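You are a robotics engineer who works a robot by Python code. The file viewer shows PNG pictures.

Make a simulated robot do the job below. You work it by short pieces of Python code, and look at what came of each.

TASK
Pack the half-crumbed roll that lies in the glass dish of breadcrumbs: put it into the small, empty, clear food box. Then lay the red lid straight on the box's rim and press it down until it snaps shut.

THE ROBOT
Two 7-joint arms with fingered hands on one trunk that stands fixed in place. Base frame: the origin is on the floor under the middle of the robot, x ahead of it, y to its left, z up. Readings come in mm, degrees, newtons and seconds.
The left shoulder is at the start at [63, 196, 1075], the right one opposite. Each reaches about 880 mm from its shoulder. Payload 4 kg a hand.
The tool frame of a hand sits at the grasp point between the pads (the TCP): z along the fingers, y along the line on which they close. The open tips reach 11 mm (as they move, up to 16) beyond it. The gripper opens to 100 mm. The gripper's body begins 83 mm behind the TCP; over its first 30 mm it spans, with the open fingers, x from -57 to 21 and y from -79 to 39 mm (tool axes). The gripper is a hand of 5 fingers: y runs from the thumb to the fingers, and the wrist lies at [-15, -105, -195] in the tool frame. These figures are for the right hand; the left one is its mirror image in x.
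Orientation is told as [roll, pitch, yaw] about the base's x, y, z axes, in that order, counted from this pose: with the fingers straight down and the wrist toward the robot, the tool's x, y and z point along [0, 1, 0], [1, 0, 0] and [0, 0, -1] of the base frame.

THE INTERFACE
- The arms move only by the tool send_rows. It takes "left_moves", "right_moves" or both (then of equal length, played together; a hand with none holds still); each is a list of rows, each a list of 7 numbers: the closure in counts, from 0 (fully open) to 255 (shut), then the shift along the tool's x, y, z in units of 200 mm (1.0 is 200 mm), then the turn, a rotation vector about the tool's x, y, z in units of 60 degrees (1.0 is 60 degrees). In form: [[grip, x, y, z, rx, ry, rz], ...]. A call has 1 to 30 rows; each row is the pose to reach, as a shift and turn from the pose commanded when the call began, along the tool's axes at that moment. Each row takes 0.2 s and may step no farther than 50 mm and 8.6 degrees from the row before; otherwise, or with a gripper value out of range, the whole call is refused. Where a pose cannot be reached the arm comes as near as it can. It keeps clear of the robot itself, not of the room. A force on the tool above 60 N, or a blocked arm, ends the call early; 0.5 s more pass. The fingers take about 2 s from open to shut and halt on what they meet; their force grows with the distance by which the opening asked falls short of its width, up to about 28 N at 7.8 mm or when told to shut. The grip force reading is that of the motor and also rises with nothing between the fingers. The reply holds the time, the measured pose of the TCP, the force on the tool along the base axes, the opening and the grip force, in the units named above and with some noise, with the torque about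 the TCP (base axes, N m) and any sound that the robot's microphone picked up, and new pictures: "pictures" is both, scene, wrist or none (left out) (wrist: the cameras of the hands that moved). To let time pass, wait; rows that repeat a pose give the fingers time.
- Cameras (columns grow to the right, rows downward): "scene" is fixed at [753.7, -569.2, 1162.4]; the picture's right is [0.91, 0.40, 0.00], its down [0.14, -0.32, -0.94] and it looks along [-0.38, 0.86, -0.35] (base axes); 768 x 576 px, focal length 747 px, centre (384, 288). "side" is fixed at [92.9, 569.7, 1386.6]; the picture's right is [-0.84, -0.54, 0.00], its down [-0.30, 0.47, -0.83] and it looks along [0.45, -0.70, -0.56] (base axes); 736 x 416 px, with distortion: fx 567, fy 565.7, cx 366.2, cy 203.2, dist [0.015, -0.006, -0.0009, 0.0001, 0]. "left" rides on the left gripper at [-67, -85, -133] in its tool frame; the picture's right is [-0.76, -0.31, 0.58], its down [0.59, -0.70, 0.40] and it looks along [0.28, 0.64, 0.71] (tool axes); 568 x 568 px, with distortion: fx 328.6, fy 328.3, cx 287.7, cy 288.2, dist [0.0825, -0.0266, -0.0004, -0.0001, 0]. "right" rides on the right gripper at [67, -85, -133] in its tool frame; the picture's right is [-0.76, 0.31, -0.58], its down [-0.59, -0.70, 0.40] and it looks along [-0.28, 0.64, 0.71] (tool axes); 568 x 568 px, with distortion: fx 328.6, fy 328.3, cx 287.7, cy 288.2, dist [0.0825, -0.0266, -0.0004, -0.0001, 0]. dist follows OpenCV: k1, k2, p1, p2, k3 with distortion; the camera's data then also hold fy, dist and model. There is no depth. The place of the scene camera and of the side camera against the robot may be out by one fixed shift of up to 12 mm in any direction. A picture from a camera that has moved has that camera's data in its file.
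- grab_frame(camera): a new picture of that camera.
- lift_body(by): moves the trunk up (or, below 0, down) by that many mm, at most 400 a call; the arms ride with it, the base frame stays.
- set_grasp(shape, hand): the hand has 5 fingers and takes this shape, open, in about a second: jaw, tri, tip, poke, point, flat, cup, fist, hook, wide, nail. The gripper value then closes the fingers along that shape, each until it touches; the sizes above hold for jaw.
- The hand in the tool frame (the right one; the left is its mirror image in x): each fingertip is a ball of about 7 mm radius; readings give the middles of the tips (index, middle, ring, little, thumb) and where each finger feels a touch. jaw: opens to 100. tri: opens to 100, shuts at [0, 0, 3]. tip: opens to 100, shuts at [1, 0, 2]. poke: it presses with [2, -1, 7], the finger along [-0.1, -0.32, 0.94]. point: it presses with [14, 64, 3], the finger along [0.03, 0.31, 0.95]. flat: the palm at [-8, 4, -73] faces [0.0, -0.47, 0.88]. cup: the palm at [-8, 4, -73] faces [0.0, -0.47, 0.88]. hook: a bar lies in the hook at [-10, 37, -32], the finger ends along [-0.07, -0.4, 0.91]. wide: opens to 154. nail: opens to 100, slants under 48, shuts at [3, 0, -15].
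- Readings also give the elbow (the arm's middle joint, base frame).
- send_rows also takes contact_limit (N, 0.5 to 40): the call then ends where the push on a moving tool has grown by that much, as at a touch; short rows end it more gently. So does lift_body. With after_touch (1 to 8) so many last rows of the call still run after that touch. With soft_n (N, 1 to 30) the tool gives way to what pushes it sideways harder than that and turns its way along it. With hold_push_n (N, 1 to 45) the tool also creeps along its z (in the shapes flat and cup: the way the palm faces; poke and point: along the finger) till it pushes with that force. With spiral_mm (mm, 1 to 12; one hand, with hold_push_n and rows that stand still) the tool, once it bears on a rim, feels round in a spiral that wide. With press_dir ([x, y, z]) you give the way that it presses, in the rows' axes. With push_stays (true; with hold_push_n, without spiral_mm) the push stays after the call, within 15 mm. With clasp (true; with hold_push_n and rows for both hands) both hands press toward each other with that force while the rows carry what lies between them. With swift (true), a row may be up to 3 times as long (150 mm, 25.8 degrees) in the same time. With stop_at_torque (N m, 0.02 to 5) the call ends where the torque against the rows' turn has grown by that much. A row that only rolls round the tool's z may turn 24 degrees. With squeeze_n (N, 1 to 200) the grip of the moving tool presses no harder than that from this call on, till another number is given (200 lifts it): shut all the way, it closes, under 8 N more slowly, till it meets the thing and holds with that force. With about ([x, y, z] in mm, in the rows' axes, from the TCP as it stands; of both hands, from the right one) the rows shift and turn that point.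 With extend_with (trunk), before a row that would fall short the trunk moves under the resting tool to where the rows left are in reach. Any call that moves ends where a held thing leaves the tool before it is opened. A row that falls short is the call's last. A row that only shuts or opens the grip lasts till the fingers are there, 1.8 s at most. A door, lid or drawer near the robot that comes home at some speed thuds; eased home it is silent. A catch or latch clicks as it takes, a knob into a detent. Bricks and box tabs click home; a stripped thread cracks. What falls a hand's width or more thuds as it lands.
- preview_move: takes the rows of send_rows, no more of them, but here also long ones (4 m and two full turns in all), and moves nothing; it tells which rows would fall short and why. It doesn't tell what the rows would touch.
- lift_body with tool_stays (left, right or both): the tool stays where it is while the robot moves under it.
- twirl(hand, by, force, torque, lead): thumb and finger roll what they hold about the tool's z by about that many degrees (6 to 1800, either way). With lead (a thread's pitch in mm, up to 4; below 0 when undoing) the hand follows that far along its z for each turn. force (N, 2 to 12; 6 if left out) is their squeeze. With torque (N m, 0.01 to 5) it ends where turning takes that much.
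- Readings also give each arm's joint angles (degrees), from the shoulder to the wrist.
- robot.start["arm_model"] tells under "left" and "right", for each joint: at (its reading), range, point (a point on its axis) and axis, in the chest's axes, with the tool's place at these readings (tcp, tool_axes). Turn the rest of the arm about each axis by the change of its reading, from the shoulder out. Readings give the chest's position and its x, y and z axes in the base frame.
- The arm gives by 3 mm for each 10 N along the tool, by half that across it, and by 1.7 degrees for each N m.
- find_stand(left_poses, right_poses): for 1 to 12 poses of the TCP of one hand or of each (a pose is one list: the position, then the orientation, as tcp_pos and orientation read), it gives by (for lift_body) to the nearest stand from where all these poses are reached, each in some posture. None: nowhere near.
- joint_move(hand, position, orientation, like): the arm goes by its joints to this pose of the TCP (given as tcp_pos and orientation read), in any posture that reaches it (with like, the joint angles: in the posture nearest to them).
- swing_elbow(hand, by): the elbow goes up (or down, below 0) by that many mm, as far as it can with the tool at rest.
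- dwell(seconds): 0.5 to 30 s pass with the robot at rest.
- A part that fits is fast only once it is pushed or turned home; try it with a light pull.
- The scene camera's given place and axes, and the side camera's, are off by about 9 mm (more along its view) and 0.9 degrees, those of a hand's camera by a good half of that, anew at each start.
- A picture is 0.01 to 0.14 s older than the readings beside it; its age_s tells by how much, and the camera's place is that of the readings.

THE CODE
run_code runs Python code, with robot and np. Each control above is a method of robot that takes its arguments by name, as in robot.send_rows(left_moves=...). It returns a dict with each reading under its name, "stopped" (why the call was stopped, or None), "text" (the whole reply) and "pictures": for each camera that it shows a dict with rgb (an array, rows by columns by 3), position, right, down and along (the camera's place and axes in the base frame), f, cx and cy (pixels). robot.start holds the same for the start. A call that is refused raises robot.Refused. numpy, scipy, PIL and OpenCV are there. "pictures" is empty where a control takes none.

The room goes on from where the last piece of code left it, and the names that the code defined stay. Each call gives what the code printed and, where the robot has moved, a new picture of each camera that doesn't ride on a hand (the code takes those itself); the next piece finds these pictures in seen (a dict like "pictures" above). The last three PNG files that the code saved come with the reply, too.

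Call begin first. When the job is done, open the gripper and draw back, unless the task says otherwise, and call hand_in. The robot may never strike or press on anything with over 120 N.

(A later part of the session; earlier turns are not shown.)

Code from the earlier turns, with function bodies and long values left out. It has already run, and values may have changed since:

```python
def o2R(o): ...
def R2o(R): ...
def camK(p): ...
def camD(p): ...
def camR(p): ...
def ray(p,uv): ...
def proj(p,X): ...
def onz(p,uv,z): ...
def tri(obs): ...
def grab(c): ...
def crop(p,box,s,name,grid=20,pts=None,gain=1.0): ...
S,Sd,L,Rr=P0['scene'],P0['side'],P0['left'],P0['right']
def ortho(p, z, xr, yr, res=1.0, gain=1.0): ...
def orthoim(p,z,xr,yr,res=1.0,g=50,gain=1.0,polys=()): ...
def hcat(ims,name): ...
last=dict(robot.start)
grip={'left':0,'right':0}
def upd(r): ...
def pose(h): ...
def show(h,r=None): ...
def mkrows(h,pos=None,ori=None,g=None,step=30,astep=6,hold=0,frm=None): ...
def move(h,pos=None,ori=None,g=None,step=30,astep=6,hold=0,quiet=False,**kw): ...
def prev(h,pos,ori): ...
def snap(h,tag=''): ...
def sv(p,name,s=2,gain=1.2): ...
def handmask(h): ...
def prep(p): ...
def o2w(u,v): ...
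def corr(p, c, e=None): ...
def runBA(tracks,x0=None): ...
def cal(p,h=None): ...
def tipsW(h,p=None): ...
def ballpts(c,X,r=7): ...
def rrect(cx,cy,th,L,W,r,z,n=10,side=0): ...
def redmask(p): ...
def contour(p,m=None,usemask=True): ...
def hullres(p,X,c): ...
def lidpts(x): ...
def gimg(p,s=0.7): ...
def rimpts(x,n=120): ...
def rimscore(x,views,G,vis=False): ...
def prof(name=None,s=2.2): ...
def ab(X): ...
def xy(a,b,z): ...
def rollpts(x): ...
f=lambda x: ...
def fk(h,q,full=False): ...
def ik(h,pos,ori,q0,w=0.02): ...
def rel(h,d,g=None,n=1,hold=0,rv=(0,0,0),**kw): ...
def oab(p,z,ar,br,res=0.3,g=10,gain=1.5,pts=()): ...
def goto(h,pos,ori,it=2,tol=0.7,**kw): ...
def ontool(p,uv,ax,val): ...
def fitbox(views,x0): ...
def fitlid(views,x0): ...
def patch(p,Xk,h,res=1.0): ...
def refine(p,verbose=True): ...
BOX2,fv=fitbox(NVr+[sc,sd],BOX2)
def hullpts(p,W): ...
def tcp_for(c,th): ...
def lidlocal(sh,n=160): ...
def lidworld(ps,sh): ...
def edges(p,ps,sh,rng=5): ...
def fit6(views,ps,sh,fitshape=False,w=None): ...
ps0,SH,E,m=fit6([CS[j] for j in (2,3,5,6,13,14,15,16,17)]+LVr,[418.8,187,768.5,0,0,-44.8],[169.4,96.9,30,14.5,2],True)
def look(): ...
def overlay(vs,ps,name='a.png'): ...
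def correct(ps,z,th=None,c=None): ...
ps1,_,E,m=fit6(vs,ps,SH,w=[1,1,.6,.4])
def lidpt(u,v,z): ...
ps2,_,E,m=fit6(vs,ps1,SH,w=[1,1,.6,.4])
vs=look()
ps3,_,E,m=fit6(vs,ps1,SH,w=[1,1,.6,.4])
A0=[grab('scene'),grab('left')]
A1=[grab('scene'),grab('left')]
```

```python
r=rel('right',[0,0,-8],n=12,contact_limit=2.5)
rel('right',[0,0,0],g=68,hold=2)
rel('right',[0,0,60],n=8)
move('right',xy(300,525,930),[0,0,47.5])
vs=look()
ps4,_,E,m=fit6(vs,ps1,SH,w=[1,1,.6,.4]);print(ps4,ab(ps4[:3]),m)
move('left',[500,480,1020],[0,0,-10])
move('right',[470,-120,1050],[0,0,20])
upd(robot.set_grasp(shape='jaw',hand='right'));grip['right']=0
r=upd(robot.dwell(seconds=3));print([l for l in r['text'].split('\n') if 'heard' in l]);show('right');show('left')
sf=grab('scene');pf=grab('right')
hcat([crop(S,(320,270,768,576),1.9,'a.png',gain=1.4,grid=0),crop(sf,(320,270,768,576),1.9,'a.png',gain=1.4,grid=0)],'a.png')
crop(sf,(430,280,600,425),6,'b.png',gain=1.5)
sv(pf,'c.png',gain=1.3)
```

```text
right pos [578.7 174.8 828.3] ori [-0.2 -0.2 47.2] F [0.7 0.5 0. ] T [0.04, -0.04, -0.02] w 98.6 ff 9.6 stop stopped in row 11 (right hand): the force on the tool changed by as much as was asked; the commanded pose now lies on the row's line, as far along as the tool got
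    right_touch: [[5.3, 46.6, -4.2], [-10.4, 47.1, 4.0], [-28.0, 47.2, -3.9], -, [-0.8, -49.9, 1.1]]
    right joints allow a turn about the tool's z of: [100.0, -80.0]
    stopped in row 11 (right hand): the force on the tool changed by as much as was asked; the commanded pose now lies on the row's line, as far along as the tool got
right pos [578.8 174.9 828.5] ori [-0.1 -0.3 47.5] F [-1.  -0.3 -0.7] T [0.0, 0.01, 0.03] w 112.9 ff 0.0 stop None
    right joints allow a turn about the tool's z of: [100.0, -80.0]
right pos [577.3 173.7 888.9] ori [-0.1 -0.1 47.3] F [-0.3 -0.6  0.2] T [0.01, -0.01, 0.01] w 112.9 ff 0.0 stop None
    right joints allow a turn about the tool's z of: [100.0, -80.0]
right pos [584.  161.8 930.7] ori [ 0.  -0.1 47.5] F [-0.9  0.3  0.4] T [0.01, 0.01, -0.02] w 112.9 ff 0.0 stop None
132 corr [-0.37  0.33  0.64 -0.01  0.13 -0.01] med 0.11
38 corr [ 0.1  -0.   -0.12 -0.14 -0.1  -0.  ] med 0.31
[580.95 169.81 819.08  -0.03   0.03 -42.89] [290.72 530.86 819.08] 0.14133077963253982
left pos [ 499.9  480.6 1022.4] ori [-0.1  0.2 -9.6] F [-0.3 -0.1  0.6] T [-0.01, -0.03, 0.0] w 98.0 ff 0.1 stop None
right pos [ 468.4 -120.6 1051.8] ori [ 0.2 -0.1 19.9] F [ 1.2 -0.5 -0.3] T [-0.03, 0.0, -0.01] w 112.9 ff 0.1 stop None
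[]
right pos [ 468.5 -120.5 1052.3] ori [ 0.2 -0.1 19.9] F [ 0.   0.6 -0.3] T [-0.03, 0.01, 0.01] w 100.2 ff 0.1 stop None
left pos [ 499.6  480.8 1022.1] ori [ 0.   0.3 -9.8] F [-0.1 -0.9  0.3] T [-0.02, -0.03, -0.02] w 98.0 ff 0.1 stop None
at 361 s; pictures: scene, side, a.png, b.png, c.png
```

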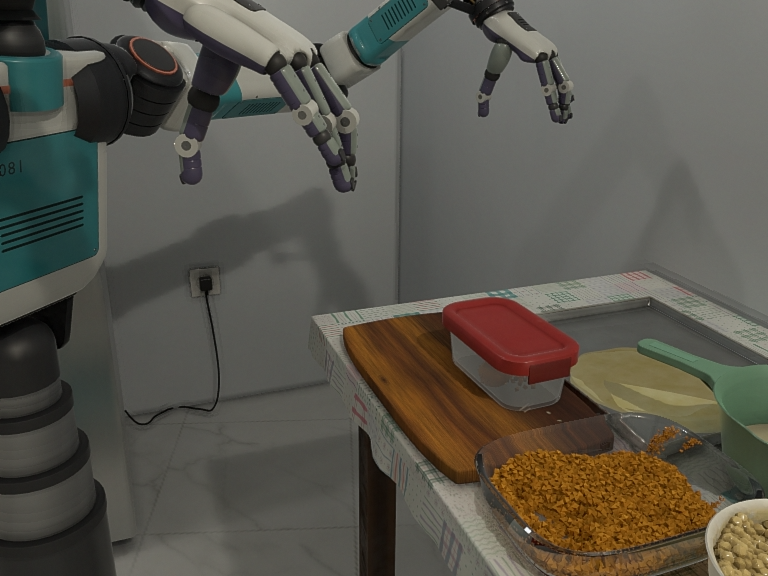

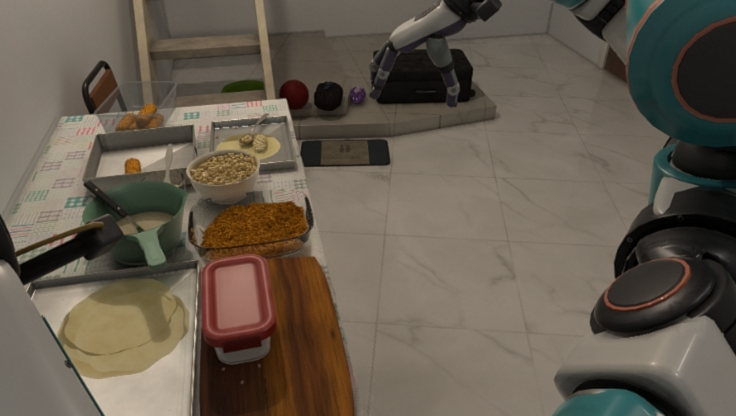

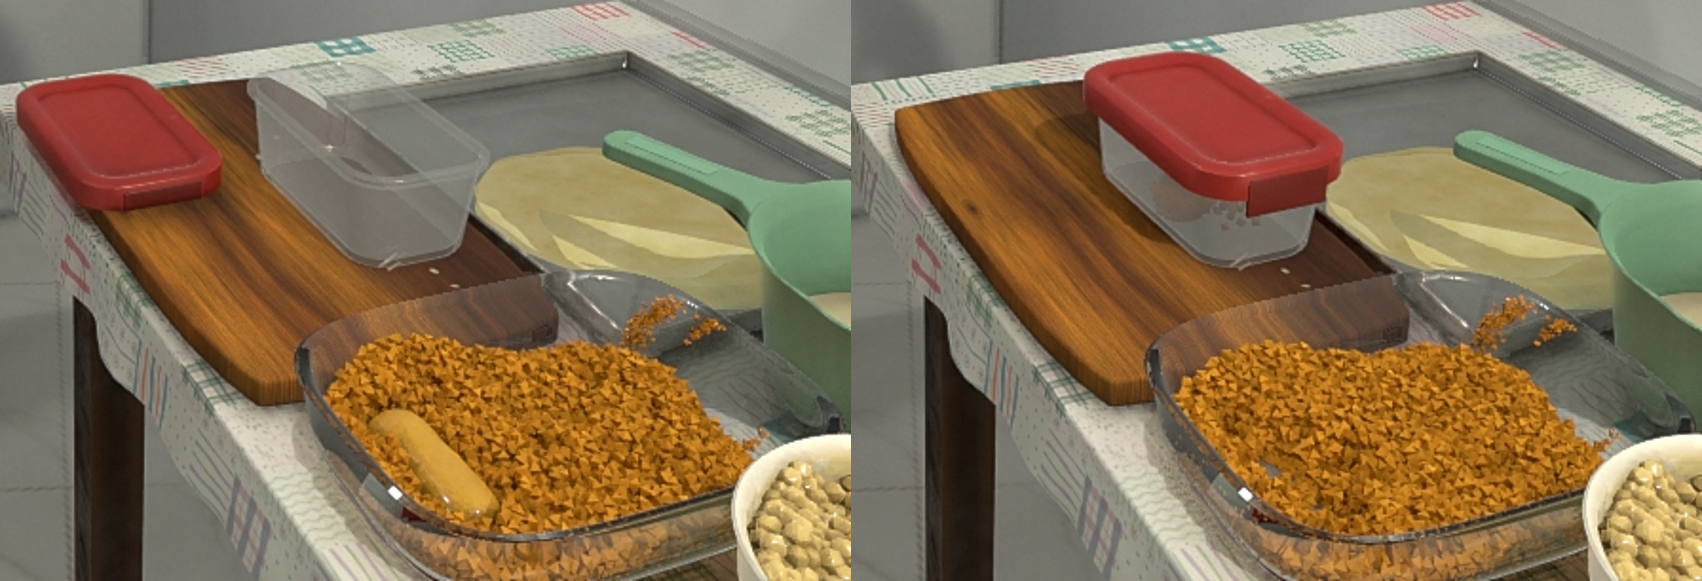

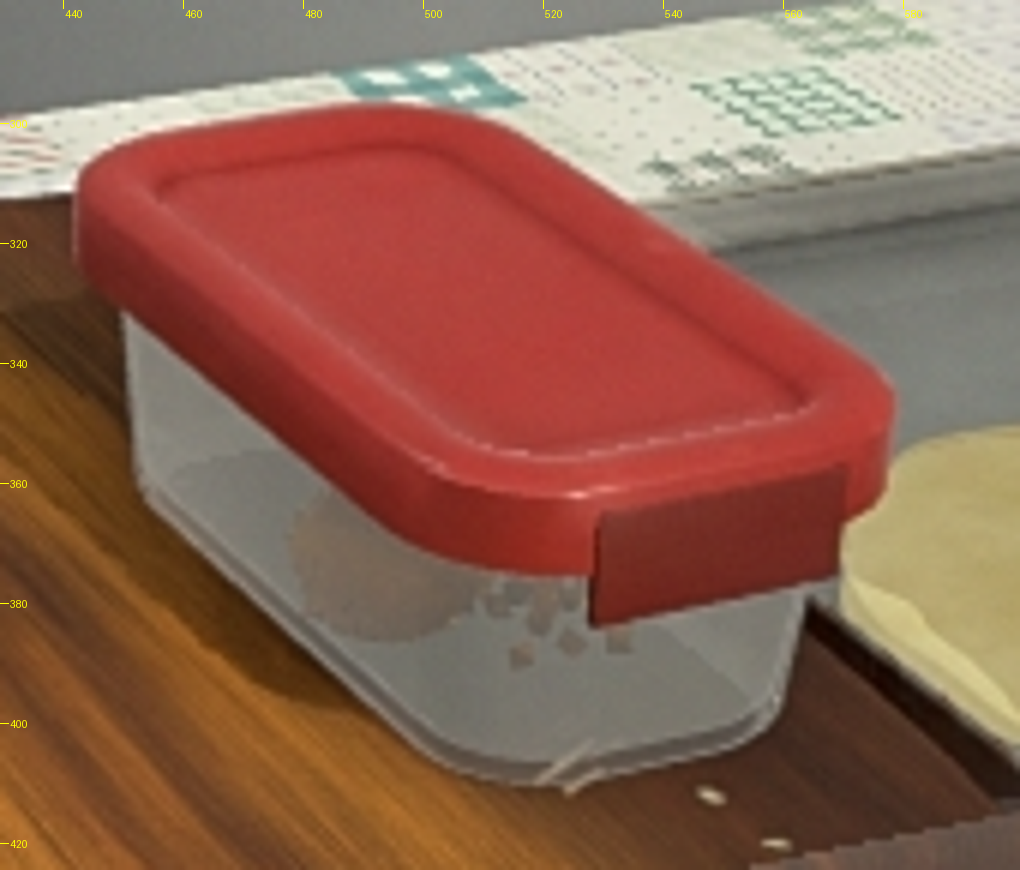

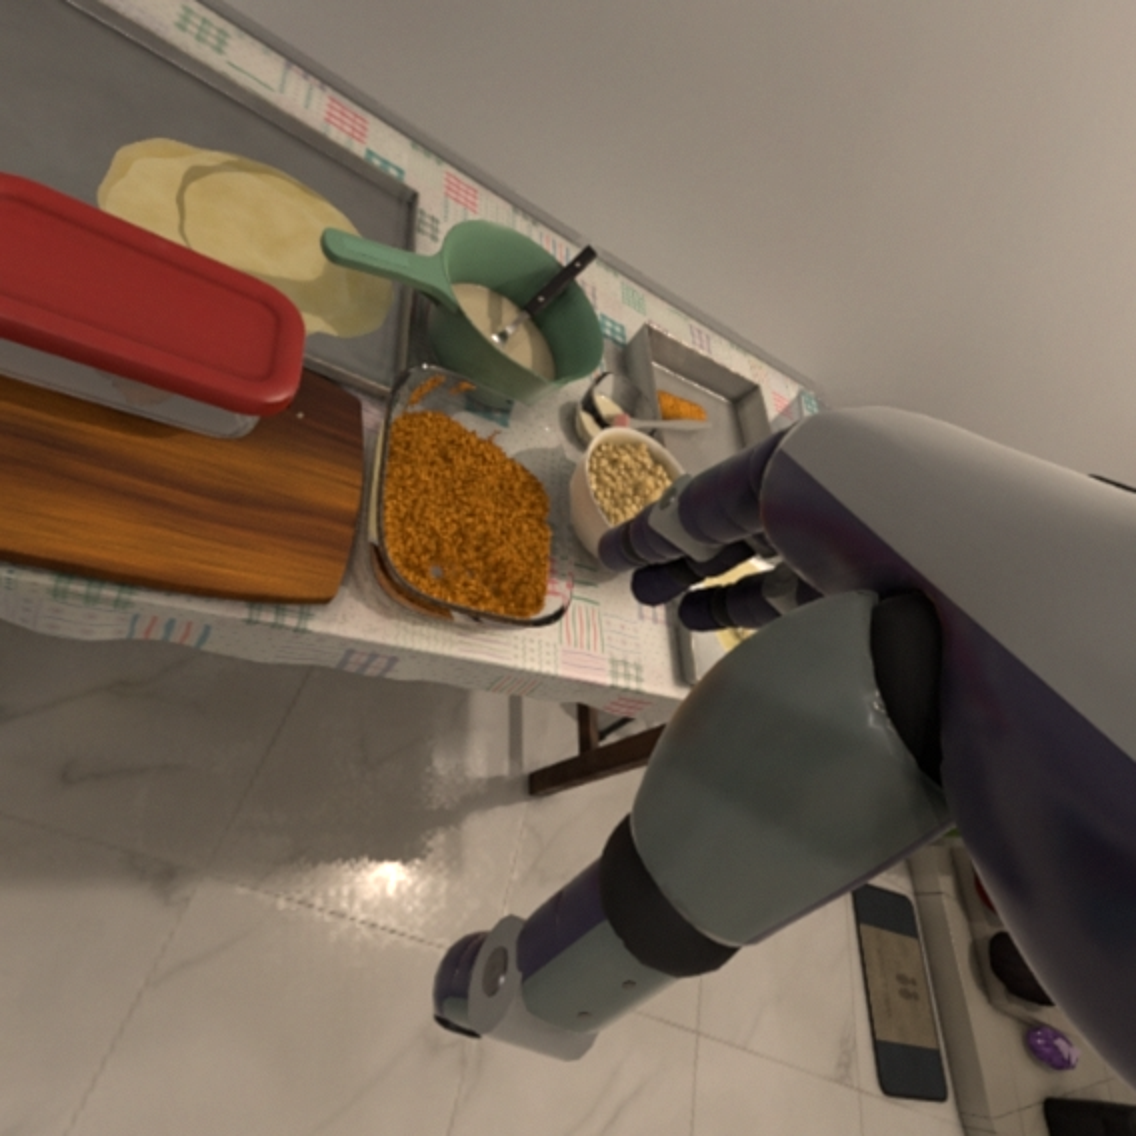

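Request:
hand_in()

```text
Handed in.
```

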